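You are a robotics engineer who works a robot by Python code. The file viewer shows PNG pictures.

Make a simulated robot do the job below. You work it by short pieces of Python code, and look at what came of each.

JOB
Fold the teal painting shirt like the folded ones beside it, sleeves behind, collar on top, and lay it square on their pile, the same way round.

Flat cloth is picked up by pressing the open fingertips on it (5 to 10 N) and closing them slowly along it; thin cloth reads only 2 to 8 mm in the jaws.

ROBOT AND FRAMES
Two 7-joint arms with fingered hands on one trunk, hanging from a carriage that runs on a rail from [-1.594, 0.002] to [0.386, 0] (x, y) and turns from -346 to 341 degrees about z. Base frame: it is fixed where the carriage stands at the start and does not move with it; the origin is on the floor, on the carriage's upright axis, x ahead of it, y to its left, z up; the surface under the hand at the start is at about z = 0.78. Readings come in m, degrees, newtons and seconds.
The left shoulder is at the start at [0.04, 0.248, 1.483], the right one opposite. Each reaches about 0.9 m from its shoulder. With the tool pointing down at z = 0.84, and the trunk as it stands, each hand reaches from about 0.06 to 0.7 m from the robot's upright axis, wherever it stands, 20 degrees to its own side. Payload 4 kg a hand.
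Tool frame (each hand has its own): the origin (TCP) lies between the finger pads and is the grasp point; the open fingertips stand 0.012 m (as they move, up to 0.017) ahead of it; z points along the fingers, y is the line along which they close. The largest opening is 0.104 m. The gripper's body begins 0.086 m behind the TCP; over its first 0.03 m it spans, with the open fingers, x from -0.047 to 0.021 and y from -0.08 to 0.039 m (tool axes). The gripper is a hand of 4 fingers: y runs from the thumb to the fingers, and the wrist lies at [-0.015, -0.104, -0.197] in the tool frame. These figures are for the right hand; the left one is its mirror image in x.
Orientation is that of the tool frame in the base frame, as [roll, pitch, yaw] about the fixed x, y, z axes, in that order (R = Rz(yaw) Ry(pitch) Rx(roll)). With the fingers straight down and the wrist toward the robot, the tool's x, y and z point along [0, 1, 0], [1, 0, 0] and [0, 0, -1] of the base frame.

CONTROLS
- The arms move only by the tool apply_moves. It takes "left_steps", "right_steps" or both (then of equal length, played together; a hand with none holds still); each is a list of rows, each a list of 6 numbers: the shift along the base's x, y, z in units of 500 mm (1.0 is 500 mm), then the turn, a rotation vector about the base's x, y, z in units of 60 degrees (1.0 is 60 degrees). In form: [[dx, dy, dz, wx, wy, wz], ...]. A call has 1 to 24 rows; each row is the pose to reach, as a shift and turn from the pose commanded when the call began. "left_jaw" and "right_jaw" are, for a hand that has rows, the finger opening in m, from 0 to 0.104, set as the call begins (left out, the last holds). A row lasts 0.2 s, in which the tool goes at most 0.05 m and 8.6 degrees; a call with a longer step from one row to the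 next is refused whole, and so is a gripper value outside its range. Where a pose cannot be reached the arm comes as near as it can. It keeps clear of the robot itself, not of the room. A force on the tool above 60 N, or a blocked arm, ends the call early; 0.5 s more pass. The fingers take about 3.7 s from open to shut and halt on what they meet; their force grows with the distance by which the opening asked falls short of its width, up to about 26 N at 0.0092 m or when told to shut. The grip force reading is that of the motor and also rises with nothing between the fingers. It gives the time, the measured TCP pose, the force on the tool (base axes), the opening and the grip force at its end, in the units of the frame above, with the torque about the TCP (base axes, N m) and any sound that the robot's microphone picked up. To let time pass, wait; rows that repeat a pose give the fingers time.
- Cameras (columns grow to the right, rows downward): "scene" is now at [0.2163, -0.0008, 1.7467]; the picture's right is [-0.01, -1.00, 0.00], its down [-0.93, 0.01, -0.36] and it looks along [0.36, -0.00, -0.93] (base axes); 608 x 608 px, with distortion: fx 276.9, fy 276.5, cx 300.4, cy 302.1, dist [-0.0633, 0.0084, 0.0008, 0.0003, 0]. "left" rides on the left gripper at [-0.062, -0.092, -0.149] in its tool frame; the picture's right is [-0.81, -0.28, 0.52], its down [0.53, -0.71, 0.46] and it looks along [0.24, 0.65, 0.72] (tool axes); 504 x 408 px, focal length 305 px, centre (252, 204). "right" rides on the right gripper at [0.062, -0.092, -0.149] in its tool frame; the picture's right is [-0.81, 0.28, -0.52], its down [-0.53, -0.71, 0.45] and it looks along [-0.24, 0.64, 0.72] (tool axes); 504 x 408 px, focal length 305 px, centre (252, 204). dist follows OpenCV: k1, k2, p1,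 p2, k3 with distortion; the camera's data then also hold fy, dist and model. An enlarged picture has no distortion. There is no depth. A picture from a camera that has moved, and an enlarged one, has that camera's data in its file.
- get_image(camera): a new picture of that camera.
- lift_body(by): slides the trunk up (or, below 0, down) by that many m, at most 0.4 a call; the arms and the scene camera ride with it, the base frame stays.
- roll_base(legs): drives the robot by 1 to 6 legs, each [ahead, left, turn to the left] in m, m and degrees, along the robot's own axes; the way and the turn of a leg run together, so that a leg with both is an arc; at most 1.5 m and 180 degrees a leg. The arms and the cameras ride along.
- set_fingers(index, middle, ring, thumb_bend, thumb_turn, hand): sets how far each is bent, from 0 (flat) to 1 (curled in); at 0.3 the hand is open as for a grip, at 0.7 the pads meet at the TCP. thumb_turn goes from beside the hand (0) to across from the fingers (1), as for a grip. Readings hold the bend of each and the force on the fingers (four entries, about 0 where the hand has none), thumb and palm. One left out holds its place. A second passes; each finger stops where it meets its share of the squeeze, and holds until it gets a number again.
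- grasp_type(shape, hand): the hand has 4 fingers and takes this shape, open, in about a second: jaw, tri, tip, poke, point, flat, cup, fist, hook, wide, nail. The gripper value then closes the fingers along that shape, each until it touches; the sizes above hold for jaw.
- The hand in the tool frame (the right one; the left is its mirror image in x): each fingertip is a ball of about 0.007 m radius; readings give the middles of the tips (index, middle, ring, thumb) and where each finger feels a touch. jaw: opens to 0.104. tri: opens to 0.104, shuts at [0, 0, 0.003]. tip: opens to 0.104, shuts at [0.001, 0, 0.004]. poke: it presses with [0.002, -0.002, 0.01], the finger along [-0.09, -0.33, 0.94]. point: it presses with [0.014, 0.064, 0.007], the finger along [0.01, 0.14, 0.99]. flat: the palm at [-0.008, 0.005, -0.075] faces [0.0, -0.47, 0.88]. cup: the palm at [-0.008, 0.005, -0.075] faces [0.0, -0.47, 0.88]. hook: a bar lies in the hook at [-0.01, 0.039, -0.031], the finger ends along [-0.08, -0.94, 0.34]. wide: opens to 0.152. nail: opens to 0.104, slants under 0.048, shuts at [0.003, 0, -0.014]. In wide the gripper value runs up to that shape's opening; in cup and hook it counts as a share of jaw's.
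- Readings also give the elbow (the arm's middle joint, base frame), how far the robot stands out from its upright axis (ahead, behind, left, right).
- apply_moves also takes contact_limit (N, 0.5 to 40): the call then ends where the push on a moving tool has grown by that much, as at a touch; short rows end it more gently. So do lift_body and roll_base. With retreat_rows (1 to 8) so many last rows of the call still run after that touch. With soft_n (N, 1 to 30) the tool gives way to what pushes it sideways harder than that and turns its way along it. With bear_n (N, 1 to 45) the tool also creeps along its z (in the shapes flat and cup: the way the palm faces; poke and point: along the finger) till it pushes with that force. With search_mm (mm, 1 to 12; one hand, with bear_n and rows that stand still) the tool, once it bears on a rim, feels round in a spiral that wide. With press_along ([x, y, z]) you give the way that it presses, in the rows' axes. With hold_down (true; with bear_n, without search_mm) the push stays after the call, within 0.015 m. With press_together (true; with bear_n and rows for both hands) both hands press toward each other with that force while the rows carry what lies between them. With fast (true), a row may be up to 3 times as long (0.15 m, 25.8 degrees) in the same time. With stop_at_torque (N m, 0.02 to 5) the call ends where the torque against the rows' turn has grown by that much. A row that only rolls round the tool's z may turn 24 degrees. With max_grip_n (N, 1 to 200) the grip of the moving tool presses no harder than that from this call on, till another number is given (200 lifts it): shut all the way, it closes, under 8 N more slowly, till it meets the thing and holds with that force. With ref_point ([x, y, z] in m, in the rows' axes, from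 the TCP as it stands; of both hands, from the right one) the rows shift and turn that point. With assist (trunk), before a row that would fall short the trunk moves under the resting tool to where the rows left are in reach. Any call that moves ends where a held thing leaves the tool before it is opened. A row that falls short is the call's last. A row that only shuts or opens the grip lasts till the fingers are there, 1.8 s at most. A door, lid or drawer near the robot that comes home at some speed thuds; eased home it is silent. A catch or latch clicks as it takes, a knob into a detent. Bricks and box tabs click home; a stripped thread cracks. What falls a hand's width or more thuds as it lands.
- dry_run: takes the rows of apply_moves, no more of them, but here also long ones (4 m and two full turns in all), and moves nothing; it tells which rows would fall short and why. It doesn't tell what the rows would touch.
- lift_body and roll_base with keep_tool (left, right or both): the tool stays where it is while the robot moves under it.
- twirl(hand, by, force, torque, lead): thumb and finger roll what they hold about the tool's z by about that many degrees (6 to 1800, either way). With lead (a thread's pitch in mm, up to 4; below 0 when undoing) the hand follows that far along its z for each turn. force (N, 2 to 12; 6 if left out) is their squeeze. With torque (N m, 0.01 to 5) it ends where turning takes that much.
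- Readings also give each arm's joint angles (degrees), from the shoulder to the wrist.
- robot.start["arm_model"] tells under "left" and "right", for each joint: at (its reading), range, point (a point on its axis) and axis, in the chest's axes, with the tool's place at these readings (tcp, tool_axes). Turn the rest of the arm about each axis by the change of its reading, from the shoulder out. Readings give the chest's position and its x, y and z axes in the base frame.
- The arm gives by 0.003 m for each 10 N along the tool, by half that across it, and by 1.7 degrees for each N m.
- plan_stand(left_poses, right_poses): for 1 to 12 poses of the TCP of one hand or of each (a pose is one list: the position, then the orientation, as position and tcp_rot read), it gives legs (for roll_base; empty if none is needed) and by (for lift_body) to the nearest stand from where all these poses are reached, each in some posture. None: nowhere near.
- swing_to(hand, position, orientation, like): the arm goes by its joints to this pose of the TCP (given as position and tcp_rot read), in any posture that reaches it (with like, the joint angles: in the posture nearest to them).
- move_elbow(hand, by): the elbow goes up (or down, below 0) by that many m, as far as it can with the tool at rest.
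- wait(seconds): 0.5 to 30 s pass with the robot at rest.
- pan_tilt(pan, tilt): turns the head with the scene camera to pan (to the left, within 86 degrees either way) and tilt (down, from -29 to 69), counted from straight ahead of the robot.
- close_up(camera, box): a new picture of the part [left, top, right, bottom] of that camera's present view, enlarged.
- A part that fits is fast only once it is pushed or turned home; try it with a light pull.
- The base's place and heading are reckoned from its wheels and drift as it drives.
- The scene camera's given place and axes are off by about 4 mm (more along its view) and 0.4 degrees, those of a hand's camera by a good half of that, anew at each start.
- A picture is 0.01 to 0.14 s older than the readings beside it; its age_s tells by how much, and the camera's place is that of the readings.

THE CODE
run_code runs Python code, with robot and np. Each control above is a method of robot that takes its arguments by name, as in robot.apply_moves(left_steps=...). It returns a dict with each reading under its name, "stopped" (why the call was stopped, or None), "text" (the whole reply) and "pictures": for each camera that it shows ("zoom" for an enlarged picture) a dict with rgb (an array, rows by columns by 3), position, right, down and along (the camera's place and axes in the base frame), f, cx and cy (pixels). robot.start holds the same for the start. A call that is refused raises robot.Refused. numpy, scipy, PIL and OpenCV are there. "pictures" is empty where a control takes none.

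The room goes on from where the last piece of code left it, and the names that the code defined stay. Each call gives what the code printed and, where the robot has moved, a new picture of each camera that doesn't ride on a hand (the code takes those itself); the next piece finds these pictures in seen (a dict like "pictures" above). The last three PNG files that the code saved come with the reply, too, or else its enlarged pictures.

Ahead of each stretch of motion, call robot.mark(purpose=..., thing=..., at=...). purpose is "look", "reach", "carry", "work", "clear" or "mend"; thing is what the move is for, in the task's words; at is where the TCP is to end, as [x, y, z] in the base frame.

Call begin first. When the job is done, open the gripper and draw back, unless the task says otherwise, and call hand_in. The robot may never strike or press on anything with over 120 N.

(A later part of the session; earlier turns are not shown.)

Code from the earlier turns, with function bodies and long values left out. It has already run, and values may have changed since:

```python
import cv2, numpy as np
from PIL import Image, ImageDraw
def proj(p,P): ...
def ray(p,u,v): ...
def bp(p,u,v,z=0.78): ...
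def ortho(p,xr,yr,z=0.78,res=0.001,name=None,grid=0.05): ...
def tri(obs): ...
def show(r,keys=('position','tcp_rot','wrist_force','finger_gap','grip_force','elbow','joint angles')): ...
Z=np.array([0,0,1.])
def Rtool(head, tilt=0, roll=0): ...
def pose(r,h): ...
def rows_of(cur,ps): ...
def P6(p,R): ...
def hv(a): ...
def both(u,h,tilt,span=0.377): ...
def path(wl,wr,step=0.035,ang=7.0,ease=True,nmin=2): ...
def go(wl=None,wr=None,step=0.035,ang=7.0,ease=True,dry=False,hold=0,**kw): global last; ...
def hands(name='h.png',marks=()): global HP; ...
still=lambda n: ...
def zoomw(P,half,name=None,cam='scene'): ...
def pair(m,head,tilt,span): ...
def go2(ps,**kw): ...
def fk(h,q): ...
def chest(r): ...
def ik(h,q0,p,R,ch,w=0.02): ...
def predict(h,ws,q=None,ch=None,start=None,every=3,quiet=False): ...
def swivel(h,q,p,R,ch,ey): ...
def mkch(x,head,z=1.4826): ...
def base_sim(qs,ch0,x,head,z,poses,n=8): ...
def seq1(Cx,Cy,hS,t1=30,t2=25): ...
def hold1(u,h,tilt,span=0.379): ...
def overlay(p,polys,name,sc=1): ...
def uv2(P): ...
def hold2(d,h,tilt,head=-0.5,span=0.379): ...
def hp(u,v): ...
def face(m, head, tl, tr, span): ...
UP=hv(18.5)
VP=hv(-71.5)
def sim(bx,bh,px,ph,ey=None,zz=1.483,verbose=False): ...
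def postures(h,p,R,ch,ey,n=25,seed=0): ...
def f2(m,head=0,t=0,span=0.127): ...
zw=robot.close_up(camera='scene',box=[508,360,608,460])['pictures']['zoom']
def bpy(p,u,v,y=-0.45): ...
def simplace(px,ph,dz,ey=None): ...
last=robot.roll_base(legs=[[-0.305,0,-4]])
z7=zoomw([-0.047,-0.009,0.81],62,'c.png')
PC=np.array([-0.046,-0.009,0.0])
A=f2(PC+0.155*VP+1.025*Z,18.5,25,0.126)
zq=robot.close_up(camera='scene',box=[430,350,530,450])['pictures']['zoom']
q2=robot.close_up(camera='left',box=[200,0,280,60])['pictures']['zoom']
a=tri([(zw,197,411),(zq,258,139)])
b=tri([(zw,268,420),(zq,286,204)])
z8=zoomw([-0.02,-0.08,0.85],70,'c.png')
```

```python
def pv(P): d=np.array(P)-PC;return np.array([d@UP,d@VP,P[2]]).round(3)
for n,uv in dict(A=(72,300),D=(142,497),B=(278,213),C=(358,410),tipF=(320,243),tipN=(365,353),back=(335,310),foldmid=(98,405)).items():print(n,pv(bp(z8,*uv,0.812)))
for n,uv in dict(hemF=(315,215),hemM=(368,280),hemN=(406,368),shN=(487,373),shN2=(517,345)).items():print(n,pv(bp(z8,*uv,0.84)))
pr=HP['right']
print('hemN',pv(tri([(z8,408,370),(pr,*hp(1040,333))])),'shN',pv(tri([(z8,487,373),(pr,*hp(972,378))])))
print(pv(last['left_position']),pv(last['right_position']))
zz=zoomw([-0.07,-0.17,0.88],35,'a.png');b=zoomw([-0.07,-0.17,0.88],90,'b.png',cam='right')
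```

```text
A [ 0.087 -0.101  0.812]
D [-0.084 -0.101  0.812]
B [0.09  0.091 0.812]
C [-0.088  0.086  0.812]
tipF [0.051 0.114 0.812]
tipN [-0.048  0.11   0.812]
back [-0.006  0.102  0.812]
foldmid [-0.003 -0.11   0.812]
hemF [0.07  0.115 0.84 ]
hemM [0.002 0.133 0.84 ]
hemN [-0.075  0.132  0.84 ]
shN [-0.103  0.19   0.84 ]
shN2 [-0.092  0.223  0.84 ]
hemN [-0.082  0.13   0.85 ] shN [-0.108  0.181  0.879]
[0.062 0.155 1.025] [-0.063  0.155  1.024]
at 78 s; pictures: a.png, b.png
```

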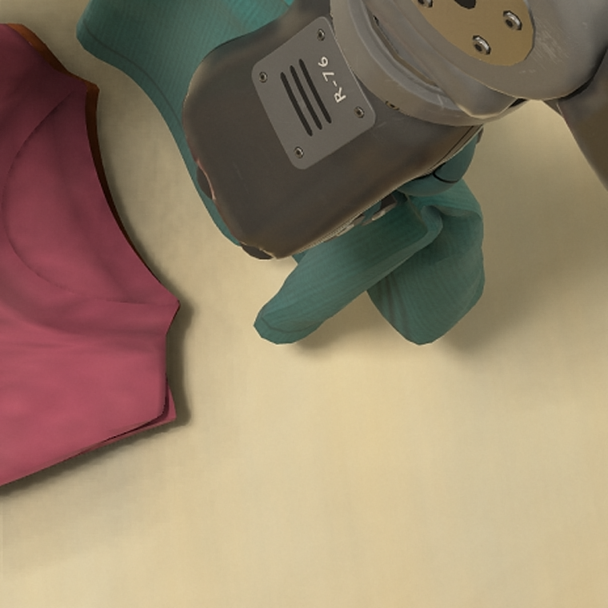

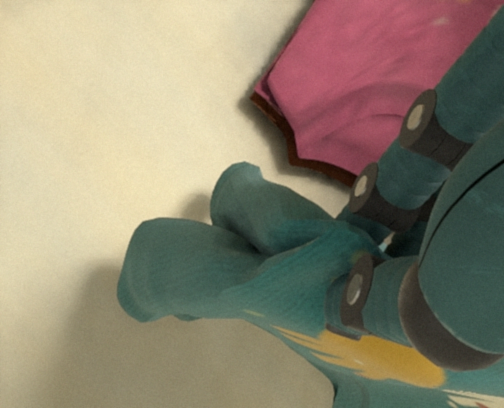

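```python
def f3(v,zz,t=25,u=0.002): return f2(PC+v*VP+u*UP+zz*Z,18.5,t,0.126)
robot.mark(purpose='carry',thing='teal painting shirt',at=[float(x) for x in f3(-0.092,0.845)[1][0]])
go2([f3(0.138,0.987),f3(0.09,0.977),f3(0.03,0.961),f3(-0.01,0.937)],step=0.018)
z9=zoomw([-0.04,-0.03,0.85],65,'c.png');hands()
```

```text
t 81.0 stopped None base [-0.4131, 0.0021, -4.1] out [0.47, 0.09, 0.46, 0.34] chest [-0.413, -0.0002, 1.549]
  left {'position': [0.0128, 0.0216, 0.9372], 'tcp_rot': [154.8, 0.2, 18.5], 'wrist_force': [-1.9, -1.8, 0.1], 'finger_gap': 0.0, 'grip_force': 26.5, 'elbow': [-0.275, 0.3669, 1.258], 'joint angles': [9.8, 27.0, -47.3, 72.9, 110.2, -29.9, -97.2]}
  right {'position': [-0.108, -0.0187, 0.9374], 'tcp_rot': [-155.0, 0.0, -161.5], 'wrist_force': [1.8, 0.7, -0.5], 'finger_gap': 0.0, 'grip_force': 26.0, 'elbow': [-0.3301, -0.2741, 1.2298], 'joint angles': [7.7, 7.6, -52.6, 84.9, 21.6, -78.0, -63.2]}
at 82 s; pictures: scene, c.png, h.png
```

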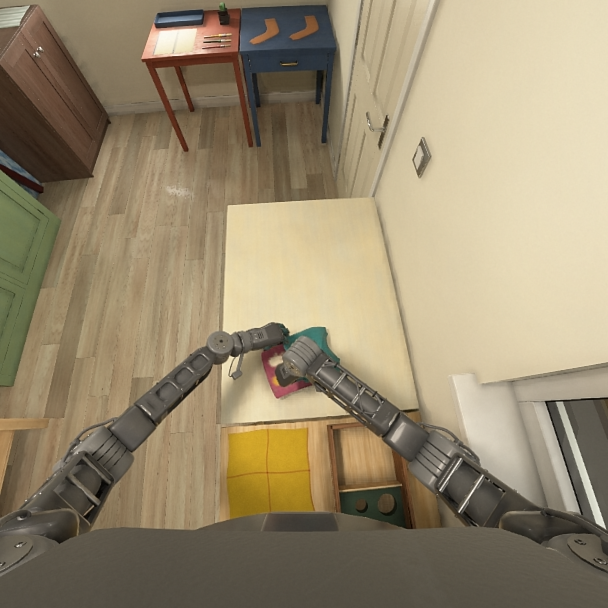

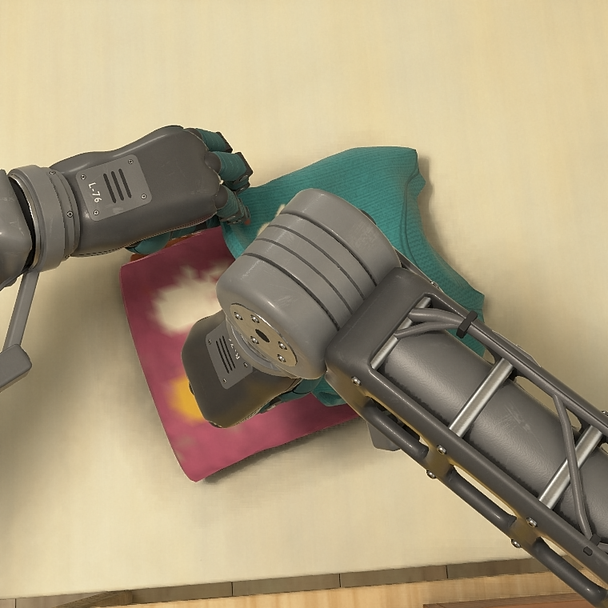

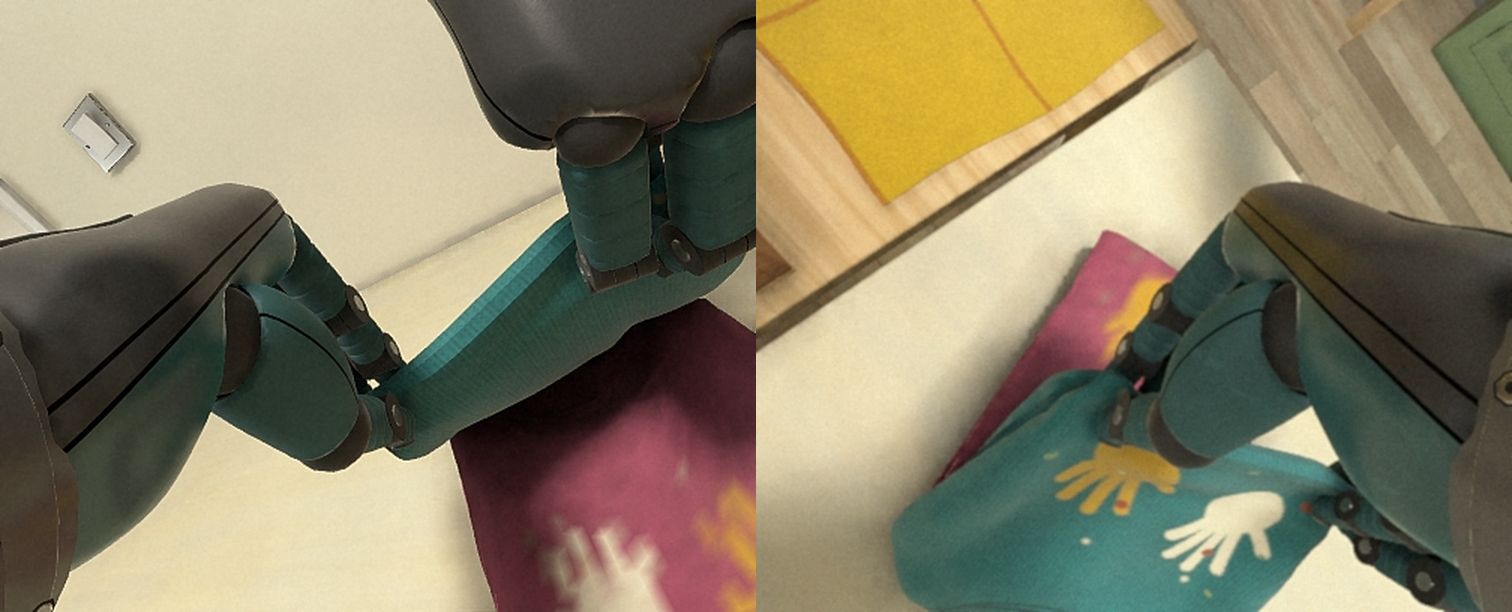

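```python
for n,uv in dict(A=(121,268),D=(195,481)).items():print(n,pv(bp(z9,*uv,0.812)))
for zz in (0.82,0.84,0.86):print(zz,[pv(bp(z9,*uv,zz)) for uv in [(416,149),(424,181),(484,297),(355,148)]])
pr=HP['right']
print([pv(bp(pr,*hp(*uv),0.83)) for uv in [(893,530),(900,590)]], pv(bp(pr,*hp(1107,230),0.815)))
```

```text
A [ 0.086 -0.1    0.812]
D [-0.084 -0.102  0.812]
0.82 [array([0.084, 0.153, 0.82 ]), array([0.058, 0.148, 0.82 ]), array([-0.044,  0.153,  0.82 ]), array([0.104, 0.108, 0.82 ])]
0.84 [array([0.08 , 0.149, 0.84 ]), array([0.053, 0.144, 0.84 ]), array([-0.046,  0.149,  0.84 ]), array([0.099, 0.105, 0.84 ])]
0.86 [array([0.075, 0.145, 0.86 ]), array([0.049, 0.14 , 0.86 ]), array([-0.048,  0.145,  0.86 ]), array([0.094, 0.102, 0.86 ])]
[array([-0.104,  0.101,  0.83 ]), array([-0.085,  0.125,  0.83 ])] [-0.089 -0.114  0.815]
at 82 s; pictures: none, as the robot has not moved
```

```python
go2([f3(-0.048,0.902),f3(-0.076,0.868),f3(-0.092,0.846,23)],step=0.015)
z9=zoomw([-0.045,-0.01,0.83],55,'c.png');hands()
```

```text
t 85.0 stopped None base [-0.4131, 0.0021, -4.1] out [0.44, 0.09, 0.42, 0.31] chest [-0.4129, -0.0003, 1.549]
  left {'position': [-0.0133, 0.0977, 0.847], 'tcp_rot': [156.9, -0.1, 18.6], 'wrist_force': [-1.1, -2.6, 2.5], 'finger_gap': 0.0, 'grip_force': 26.5, 'elbow': [-0.2852, 0.3391, 1.245], 'joint angles': [7.5, 21.1, -37.9, 50.6, 119.9, -41.9, -121.9]}
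  right {'position': [-0.1323, 0.0585, 0.8466], 'tcp_rot': [-157.0, 0.4, -161.5], 'wrist_force': [0.7, 0.1, 0.9], 'finger_gap': 0.0, 'grip_force': 26.9, 'elbow': [-0.2871, -0.2089, 1.243], 'joint angles': [16.2, -3.6, -68.2, 55.1, 27.9, -56.8, -57.7]}
at 85 s; pictures: scene, c.png, h.png
```

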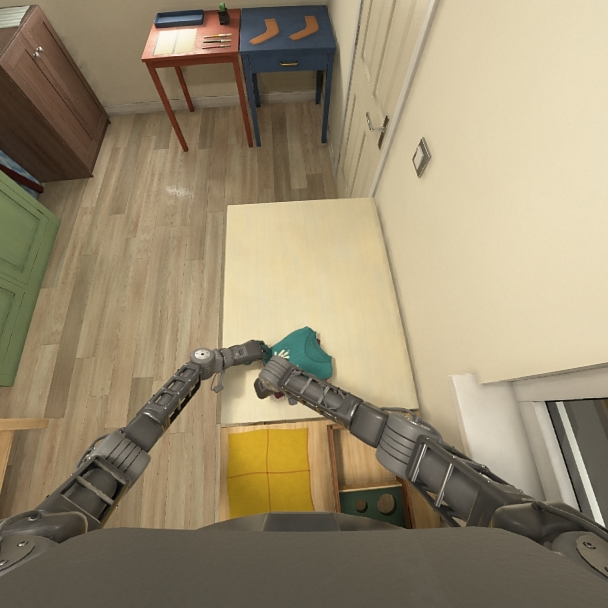

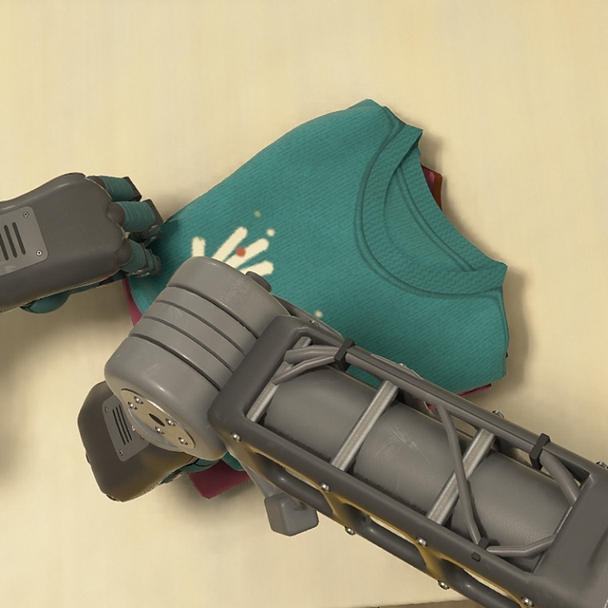

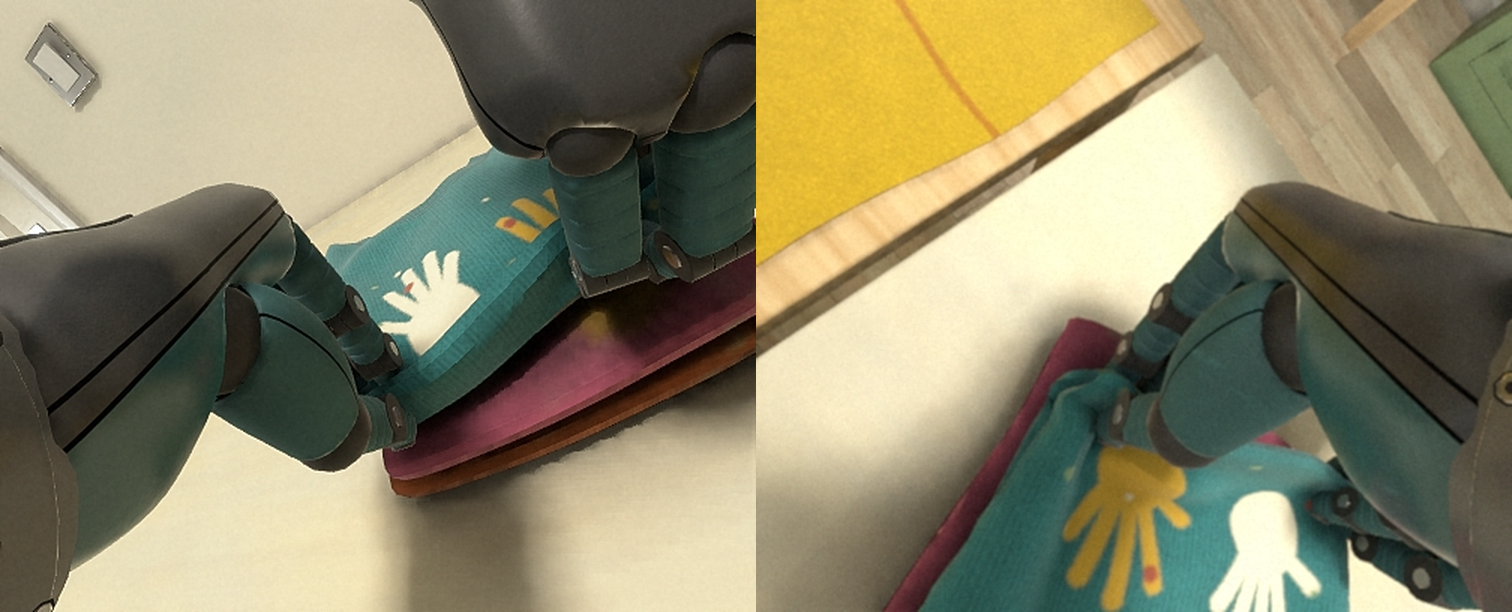

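```python
pl,pr=HP['left'],HP['right']
print('red',pv(tri([(z9,241,252),(pl,*hp(410,288))])),'tipF',pv(tri([(z9,422,130),(pl,*hp(329,246))])),'wdot',pv(tri([(z9,319,315),(pl,*hp(486,199))])))
print('red2',pv(tri([(pr,*hp(1151,574)),(pl,*hp(511,224))])))
for zz in (0.825,0.84):
  print(zz,{n:list(pv(bp(z9,*uv,zz))[:2]) for n,uv in dict(shF=(368,99),tipF=(422,130),back=(440,210),tipN=(507,266),shN=(505,378),edgeF=(295,128),edgeF2=(200,195),edgeN=(450,393)).items()})
print('pile D',pv(bp(z9,205,498,0.812)),'tip orange',pv(bp(z9,441,176,0.79)))
print('pile D tri',pv(tri([(z9,205,498),(pr,*hp(1071,319))])),'A',pv(tri([(z7,141,241),(pl,*hp(388,470))])))
print(pv(last['left_position']),pv(last['right_position']))
overlay(z9,[[PC+u*UP+v*VP+0.83*Z for u,v in [(0.087,-0.101),(0.09,0.091),(0.051,0.114),(0,0.102),(-0.048,0.11),(-0.088,0.086),(-0.084,-0.101),(0,-0.11),(0.087,-0.101)]]],'a.png',2)
```

```text
red [ 0.043 -0.028  0.85 ] tipF [0.085 0.109 0.853] wdot [-0.013  0.003  0.854]
red2 [-0.018 -0.036  0.85 ]
0.825 {'shF': [np.float64(0.113), np.float64(0.09)], 'tipF': [np.float64(0.079), np.float64(0.115)], 'back': [np.float64(0.025), np.float64(0.104)], 'tipN': [np.float64(-0.026), np.float64(0.13)], 'shN': [np.float64(-0.09), np.float64(0.099)], 'edgeF': [np.float64(0.114), np.float64(0.037)], 'edgeF2': [np.float64(0.095), np.float64(-0.039)], 'edgeN': [np.float64(-0.085), np.float64(0.063)]}
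0.84 {'shF': [np.float64(0.11), np.float64(0.088)], 'tipF': [np.float64(0.076), np.float64(0.113)], 'back': [np.float64(0.022), np.float64(0.102)], 'tipN': [np.float64(-0.027), np.float64(0.127)], 'shN': [np.float64(-0.09), np.float64(0.097)], 'edgeF': [np.float64(0.11), np.float64(0.035)], 'edgeF2': [np.float64(0.091), np.float64(-0.039)], 'edgeN': [np.float64(-0.086), np.float64(0.061)]}
pile D [-0.083 -0.104  0.812] tip orange [0.052 0.12  0.79 ]
pile D tri [-0.089 -0.105  0.835] A [ 0.084 -0.099  0.819]
[ 0.065 -0.091  0.847] [-0.06  -0.091  0.847]
at 85 s; pictures: a.png
```

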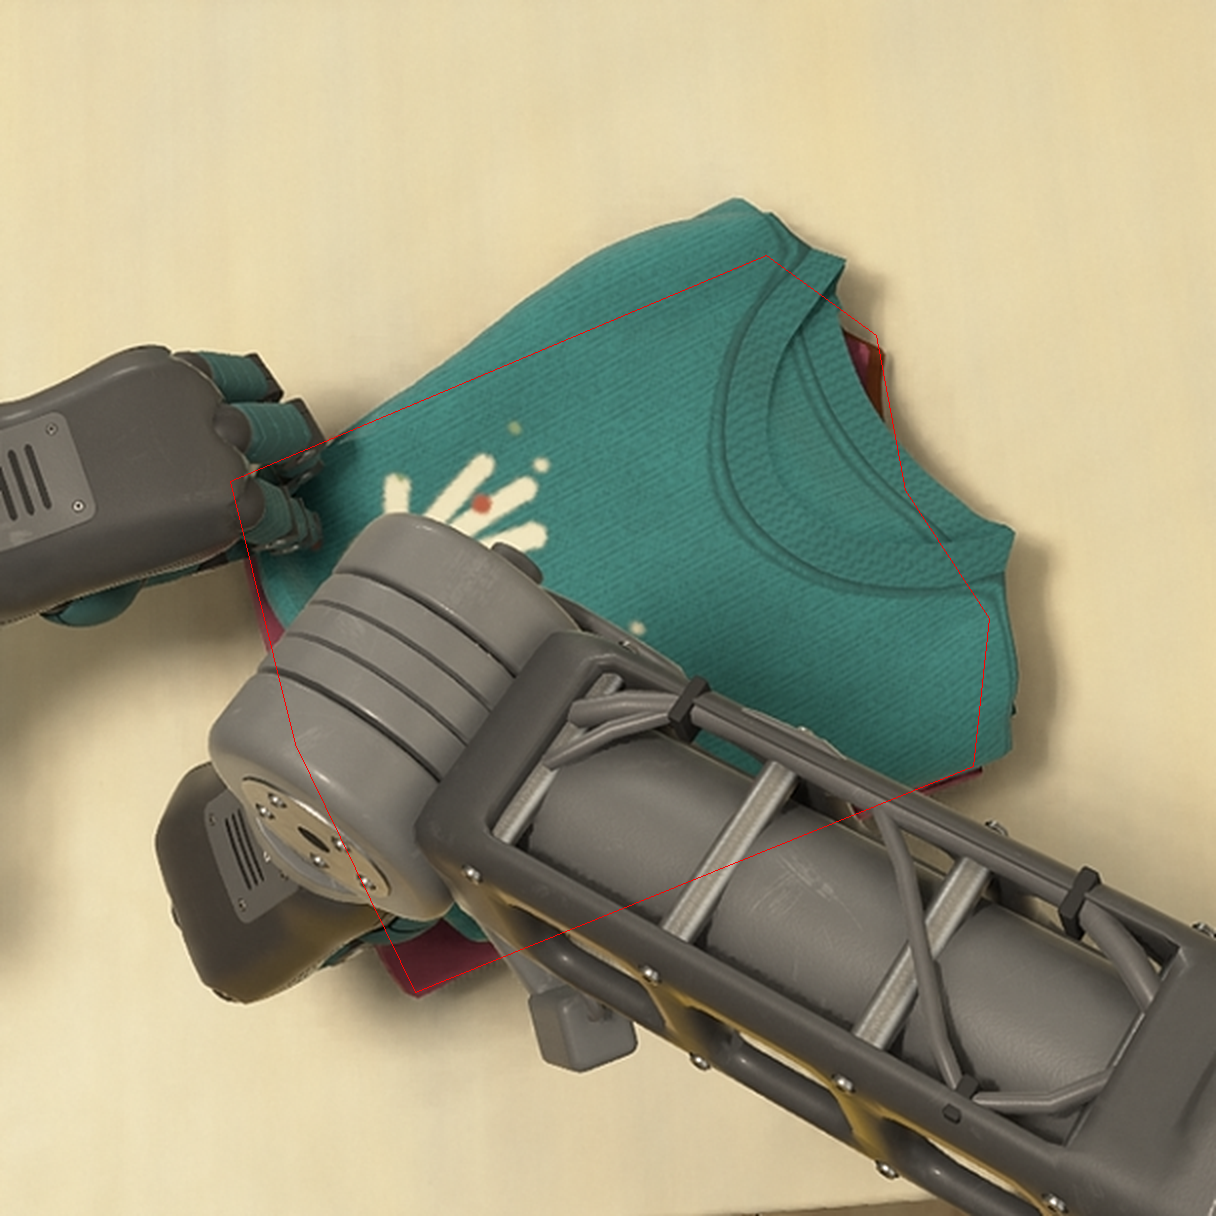

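```python
go2([f2(PC-0.098*VP-0.003*UP+0.850*Z,15,23,0.127)],step=0.005,ang=2,ease=False)
z9=zoomw([-0.045,-0.01,0.83],55);hands()
PILE=[(0.087,-0.101),(0.09,0.091),(0.051,0.114),(0,0.102),(-0.048,0.11),(-0.088,0.086),(-0.084,-0.101),(0,-0.11),(0.087,-0.101)]
overlay(z9,[[PC+u*UP+v*VP+0.835*Z for u,v in PILE]],'a.png',2)
```

```text
t 86.1 stopped None base [-0.4131, 0.0021, -4.1] out [0.43, 0.09, 0.43, 0.31] chest [-0.4128, -0.0003, 1.5491]
  left {'position': [-0.0189, 0.1005, 0.8494], 'tcp_rot': [157.2, 0.0, 15.0], 'wrist_force': [-0.6, -1.1, 1.5], 'finger_gap': 0.0, 'grip_force': 25.7, 'elbow': [-0.2801, 0.3429, 1.2479], 'joint angles': [8.5, 22.0, -39.3, 50.5, 118.8, -44.4, -121.5]}
  right {'position': [-0.1411, 0.0666, 0.8498], 'tcp_rot': [-157.2, -0.4, -165.2], 'wrist_force': [1.9, 0.4, 0.0], 'finger_gap': 0.0, 'grip_force': 25.7, 'elbow': [-0.279, -0.2121, 1.2458], 'joint angles': [18.2, -3.0, -73.4, 55.9, 30.5, -55.9, -50.0]}
at 86 s; pictures: scene, h.png, a.png
```

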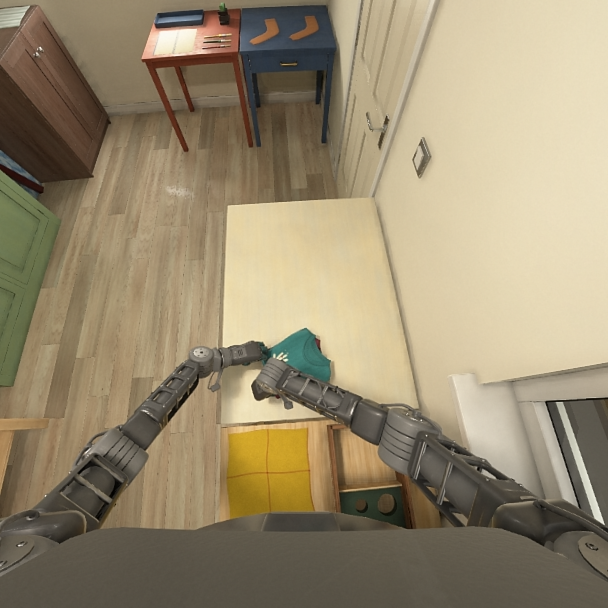

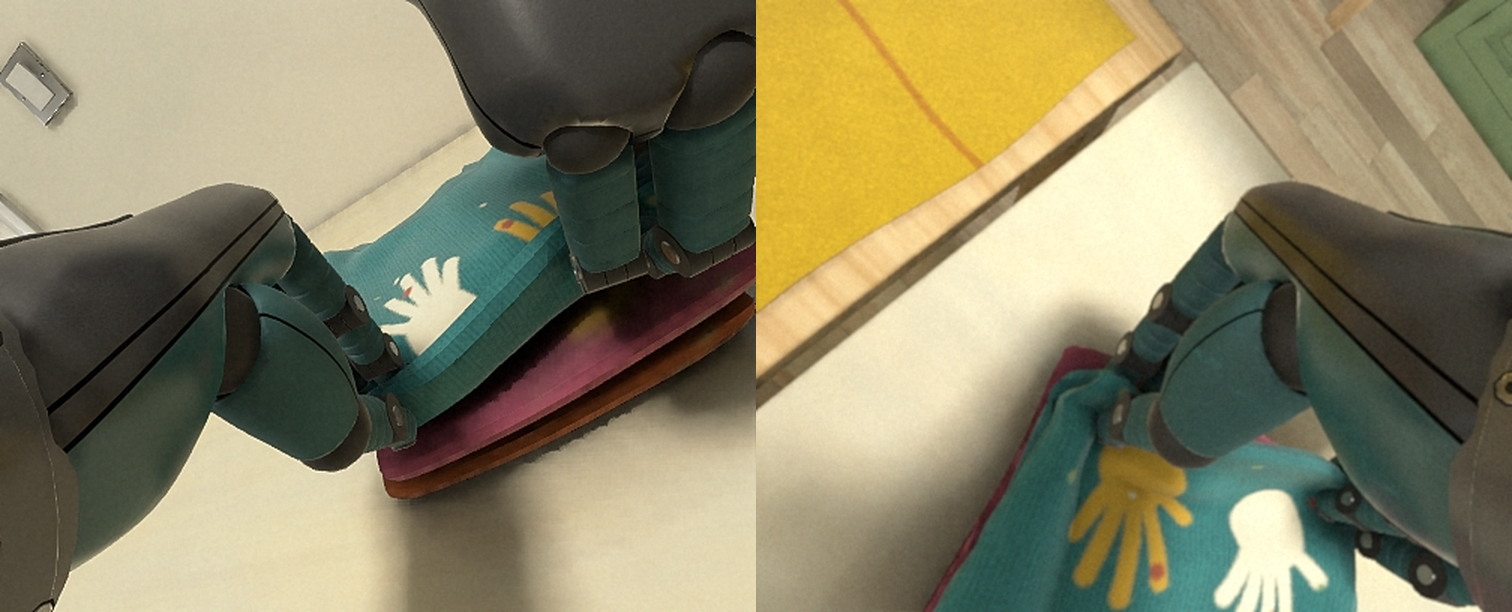

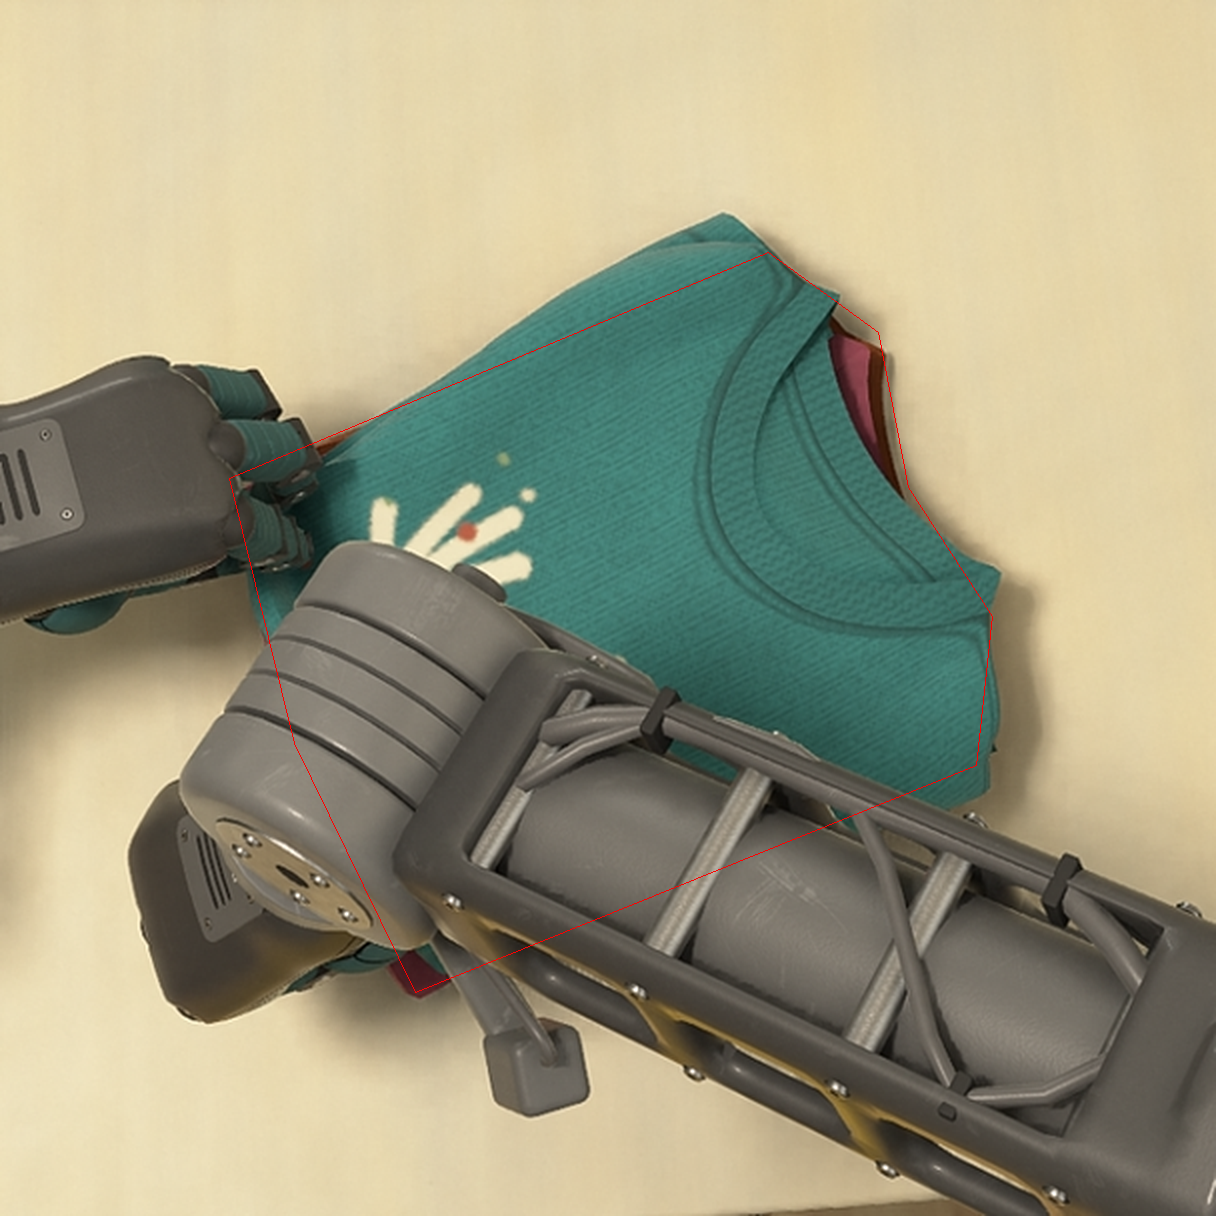

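```python
robot.mark(purpose='clear',thing='teal painting shirt',at=[-0.155,0.11,0.94])
offs=[(0,0.001),(0.0005,0.002),(0.001,0.003),(0.002,0.005),(0.004,0.007),(0.010,0.011),(0.019,0.018),(0.029,0.032),(0.037,0.052),(0.042,0.072),(0.044,0.086)]
rows=[[float(x) for x in (-VP*d+Z*dz)/0.5]+[0,0,0] for d,dz in offs]
last=robot.apply_moves(left_steps=rows,right_steps=rows,left_jaw=0.034,right_jaw=0.034);show(last)
z9=zoomw([-0.045,-0.01,0.83],55,'c.png');hands()
wl=[(np.array([-0.06,0.25,1.0]),Rtool(-45,20))];wr=[(np.array([-0.19,0.04,0.99]),Rtool(85,-8)),(np.array([-0.24,-0.12,1.0]),Rtool(50,0))]
print(predict('right',wr,every=2))
```

```text
t 89.0 stopped None base [-0.4131, 0.0021, -4.1] out [0.42, 0.09, 0.52, 0.3] chest [-0.413, -0.0002, 1.549]
  left {'position': [-0.0332, 0.1418, 0.9351], 'tcp_rot': [157.3, 0.1, 14.9], 'wrist_force': [-0.2, -0.2, 0.2], 'finger_gap': 0.0341, 'grip_force': 0.1, 'elbow': [-0.3171, 0.4372, 1.288], 'joint angles': [0.5, 40.1, -40.1, 79.3, 117.8, -38.3, -106.0]}
  right {'position': [-0.1559, 0.1081, 0.9358], 'tcp_rot': [-157.2, -0.6, -165.1], 'wrist_force': [0.0, 0.2, -0.1], 'finger_gap': 0.0347, 'grip_force': 0.1, 'elbow': [-0.2417, -0.2272, 1.2599], 'joint angles': [26.3, -0.6, -84.5, 72.9, 35.3, -66.0, -33.7]}
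[-0.174  0.075  0.973] elbow [-0.27  -0.303  1.251] wr [-0.158  0.046  1.14 ] [ 22.  13. -80.  93.  32. -64. -23.] 0.0
[-0.193  0.033  0.991] elbow [-0.315 -0.371  1.255] wr [-0.185 -0.019  1.152] [ 14.  26. -75. 107.  28. -57. -15.] 0.0
[-0.212 -0.02   0.997] elbow [-0.372 -0.423  1.273] wr [-0.22  -0.08   1.155] [  4.  37. -70. 117.  17. -51.  -3.] 0.0
[-0.231 -0.084  1.   ] elbow [-0.429 -0.471  1.312] wr [-0.256 -0.148  1.155] [ -9.  48. -61. 123.   6. -41.  10.] 0.0
[-0.24 -0.12  1.  ] elbow [-0.456 -0.491  1.338] wr [-0.274 -0.184  1.153] [-18.  53. -55. 125.  -0. -35.  19.] 0.0
(array([-17.59943827,  53.00378567, -54.75939379, 125.17592791,
        -0.18230653, -35.4503667 ,  18.94422895]), np.float64(-0.491), np.float64(0.0))
at 89 s; pictures: scene, c.png, h.png
```

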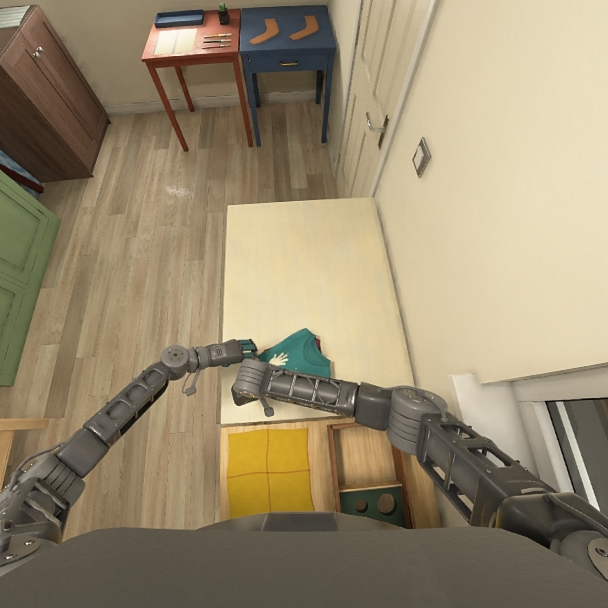

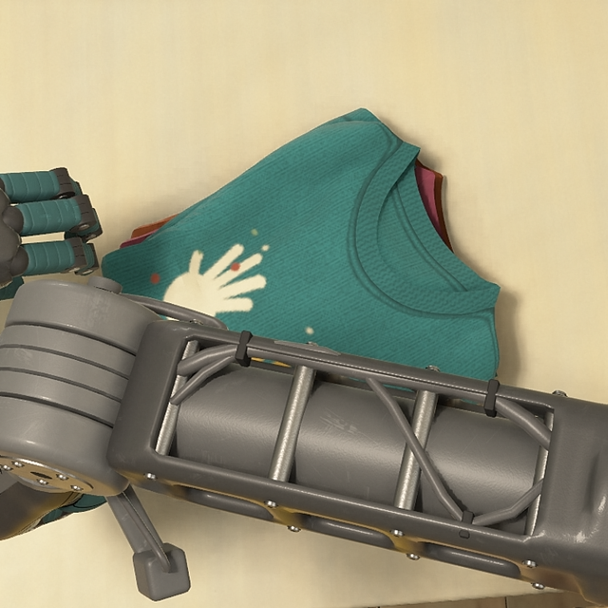

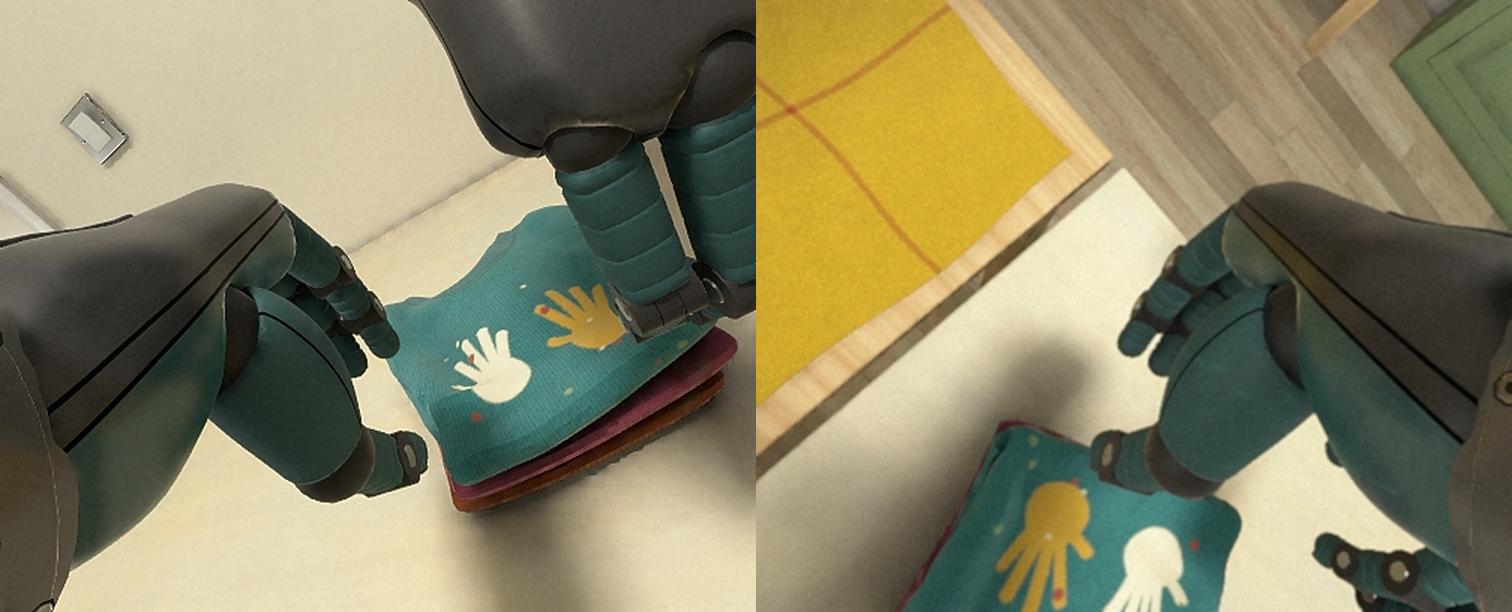

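```python
for wr in ([(np.array([-0.265,0.09,0.97]),Rtool(105,-23))],[(np.array([-0.26,0.06,0.96]),Rtool(90,-10))]):
    print(predict('right',wr,every=5));print(go([(np.array([-0.09,0.25,1.0]),Rtool(-55,20))],wr,dry=True)[:200])
```

```text
[-0.265  0.09   0.97 ] elbow [-0.283 -0.272  1.242] wr [-0.249  0.088  1.139] [ 20.   8. -91.  94.  24. -73. -20.] 0.0
(array([ 19.56621698,   7.8073771 , -90.6984683 ,  94.47379575,
        24.33353682, -73.44970742, -20.31018092]), np.float64(-0.272), np.float64(0.0))
every row is in reach
left fingertips at the last pose, as now bent (base frame): [[-0.08, 0.227, 1.004], [-0.067, 0.237, 1.004], [-0.054, 0.247, 1.008], [-0.102, 0.269, 0.988]]
right fingertips at th
[-0.26  0.06  0.96] elbow [-0.329 -0.344  1.243] wr [-0.245  0.016  1.123] [ 12.  21. -83. 103.  21. -57. -15.] 0.0
(array([ 11.86229205,  21.18895068, -82.74131719, 102.69209043,
        21.33997165, -57.06528103, -15.10452728]), np.float64(-0.344), np.float64(0.0))
every row is in reach
left fingertips at the last pose, as now bent (base frame): [[-0.08, 0.227, 1.004], [-0.067, 0.237, 1.004], [-0.054, 0.247, 1.008], [-0.102, 0.269, 0.988]]
right fingertips at th
at 89 s; pictures: scene
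```

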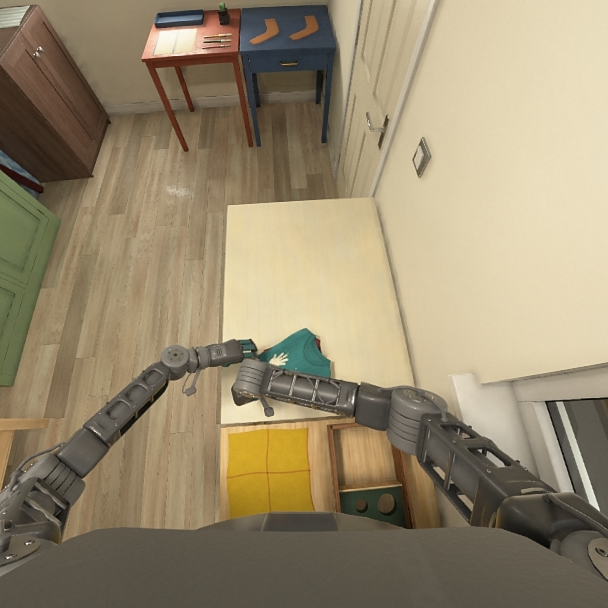

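```python
robot.mark(purpose='clear',thing='teal painting shirt',at=[-0.265,0.09,0.98])
go([(np.array([-0.06,0.24,1.0]),Rtool(-65,20))],[(np.array([-0.265,0.09,0.98]),Rtool(105,-23))],step=0.022,left_jaw=0.08,right_jaw=0.08)
z10=zoomw([-0.045,-0.01,0.83],48,'c.png');hands()
def pileview(p,zz,name):
    res=0.0004;us=np.arange(0.15,-0.15,-res);vs=np.arange(-0.16,0.16,res)
    Uu,Vv=np.meshgrid(us,vs,indexing='ij');P=PC+Uu[...,None]*UP+Vv[...,None]*VP+zz*Z
    uv=proj(p,P).astype(np.float32);im=cv2.remap(np.ascontiguousarray(p['rgb']),uv[...,0],uv[...,1],cv2.INTER_CUBIC)
    hsv=cv2.cvtColor(im,cv2.COLOR_RGB2HSV);m=((hsv[...,0]>70)&(hsv[...,0]<105)&(hsv[...,1]>60)).astype(np.uint8)
    c=max(cv2.findContours(m,cv2.RETR_EXTERNAL,cv2.CHAIN_APPROX_NONE)[0],key=cv2.contourArea);r=cv2.minAreaRect(c);M=cv2.moments(c)
    print('rect',np.array(r[1])*res,'angle',r[2],'centroid u,v',0.15-M['m01']/M['m00']*res,M['m10']/M['m00']*res-0.16,'area',cv2.contourArea(c)*res**2,'fill',cv2.contourArea(c)/(r[1][0]*r[1][1]))
    I=Image.fromarray(im);D=ImageDraw.Draw(I);D.line([((v+0.16)/res,(0.15-u)/res) for u,v in PILE],fill=(255,0,0));I.save(name)
pileview(z10,0.838,'o.png')
a=np.array(PILE,np.float32);print('pile area',cv2.contourArea(a*1000)/1e6,cv2.minAreaRect(a*1000))
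```

```text
t 91.2 stopped None base [-0.4131, 0.0021, -4.1] out [0.39, 0.09, 0.6, 0.32] chest [-0.413, -0.0002, 1.5491]
  left {'position': [-0.0599, 0.2402, 1.0], 'tcp_rot': [159.8, 0.0, 24.7], 'wrist_force': [0.0, -0.2, 0.1], 'finger_gap': 0.079, 'grip_force': 0.0, 'elbow': [-0.3679, 0.5141, 1.3661], 'joint angles': [-18.2, 58.0, -26.7, 97.9, 127.5, -29.8, -103.4]}
  right {'position': [-0.2644, 0.0903, 0.9803], 'tcp_rot': [-157.0, 0.4, -165.2], 'wrist_force': [0.2, -0.4, 0.3], 'finger_gap': 0.079, 'grip_force': 0.1, 'elbow': [-0.282, -0.273, 1.2419], 'joint angles': [19.7, 8.1, -90.4, 96.4, 23.9, -74.9, -19.7]}
rect [0.20457092 0.22656382] angle 84.61068725585938 centroid u,v 0.0023230906222435344 -0.0017517481721416872 area 0.03818312 fill 0.8238287665542554
pile area 0.036599 ((2.8606185913085938, 1.5157241821289062), (178.06619262695312, 222.85809326171875), 1.2253913879394531)
at 91 s; pictures: scene, c.png, h.png, o.png
```

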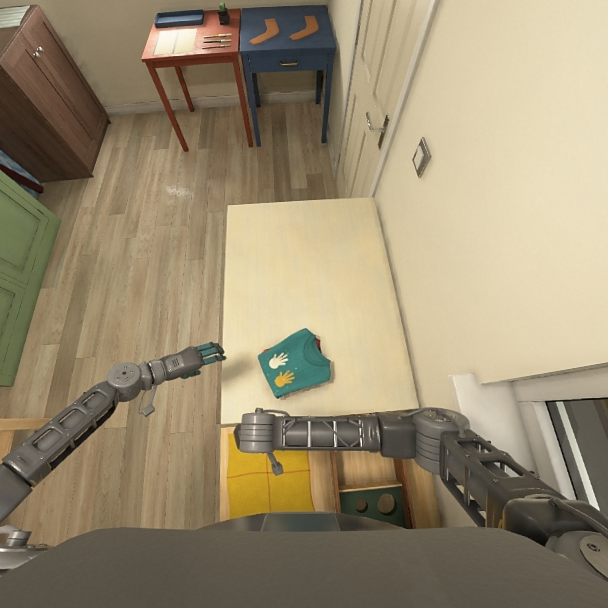

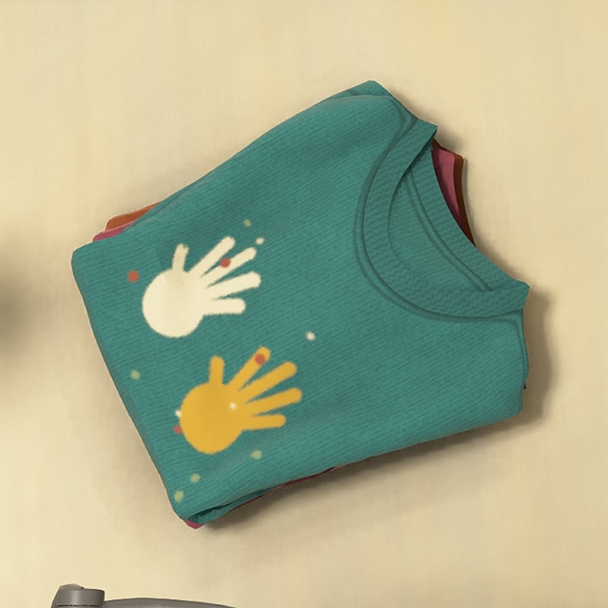

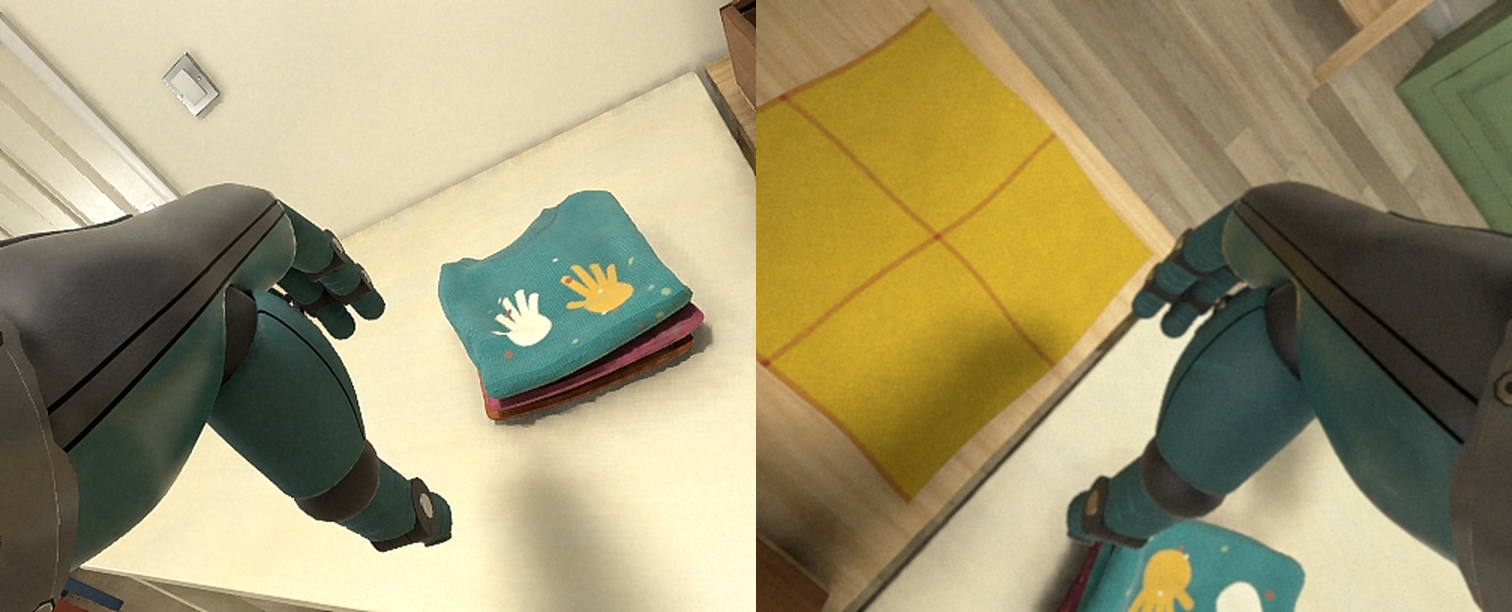

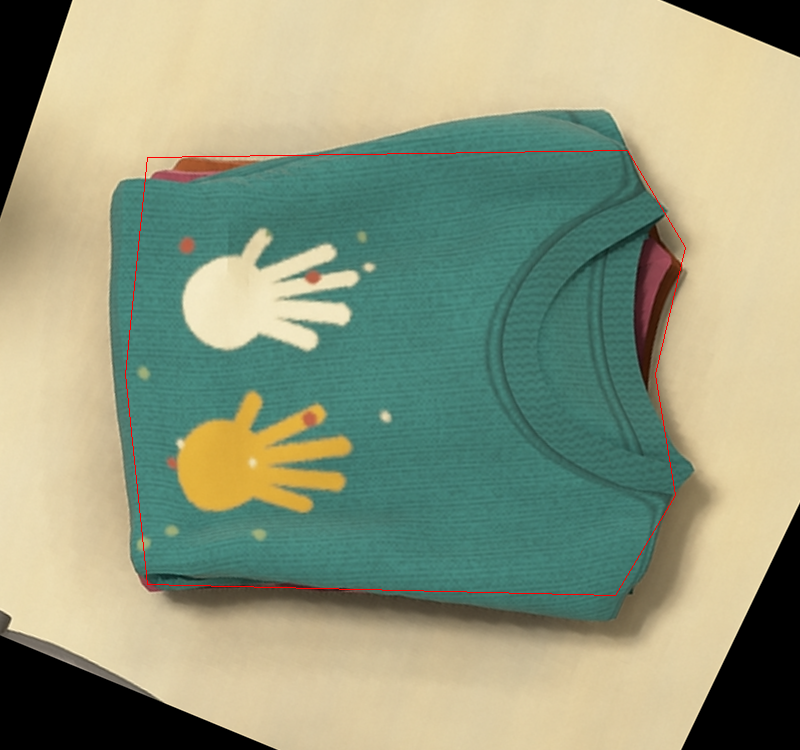

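```python
zl2=zoomw([-0.045,-0.01,0.835],105,cam='left');Image.fromarray(zl2['rgb']).resize((zl2['rgb'].shape[1]*3,zl2['rgb'].shape[0]*3),Image.LANCZOS).save('a.png')
pl=HP['left']
for n,a,b in [('red',(133,276),(508,355)),('red2',(226,263),(509,314)),('red3',(260,358),(570,280)),('wdot',(310,336),(555,260)),('palm',(233,406),(600,294)),('g',(257,454),(631,261)),('g2',(194,478),(653,291)),('tipF',(437,126),(468,258)),('tipN',(529,286),(547,209))]:
    print(n,pv(tri([(z10,*a),(pl,*hp(*b))])))
print('pile corner',pv(bp(z10,190,526,0.812)),pv(bp(z10,463,158,0.79)))
```

```text
red [ 0.048 -0.085  0.849]
red2 [ 0.036 -0.035  0.847]
red3 [-0.021 -0.036  0.851]
wdot [-0.021 -0.007  0.856]
palm [-0.037 -0.059  0.842]
g [-0.067 -0.056  0.855]
g2 [-0.065 -0.092  0.851]
tipF [0.061 0.106 0.839]
tipN [-0.041  0.117  0.837]
pile corner [-0.082 -0.104  0.812] [0.052 0.121 0.79 ]
at 91 s; pictures: a.png
```

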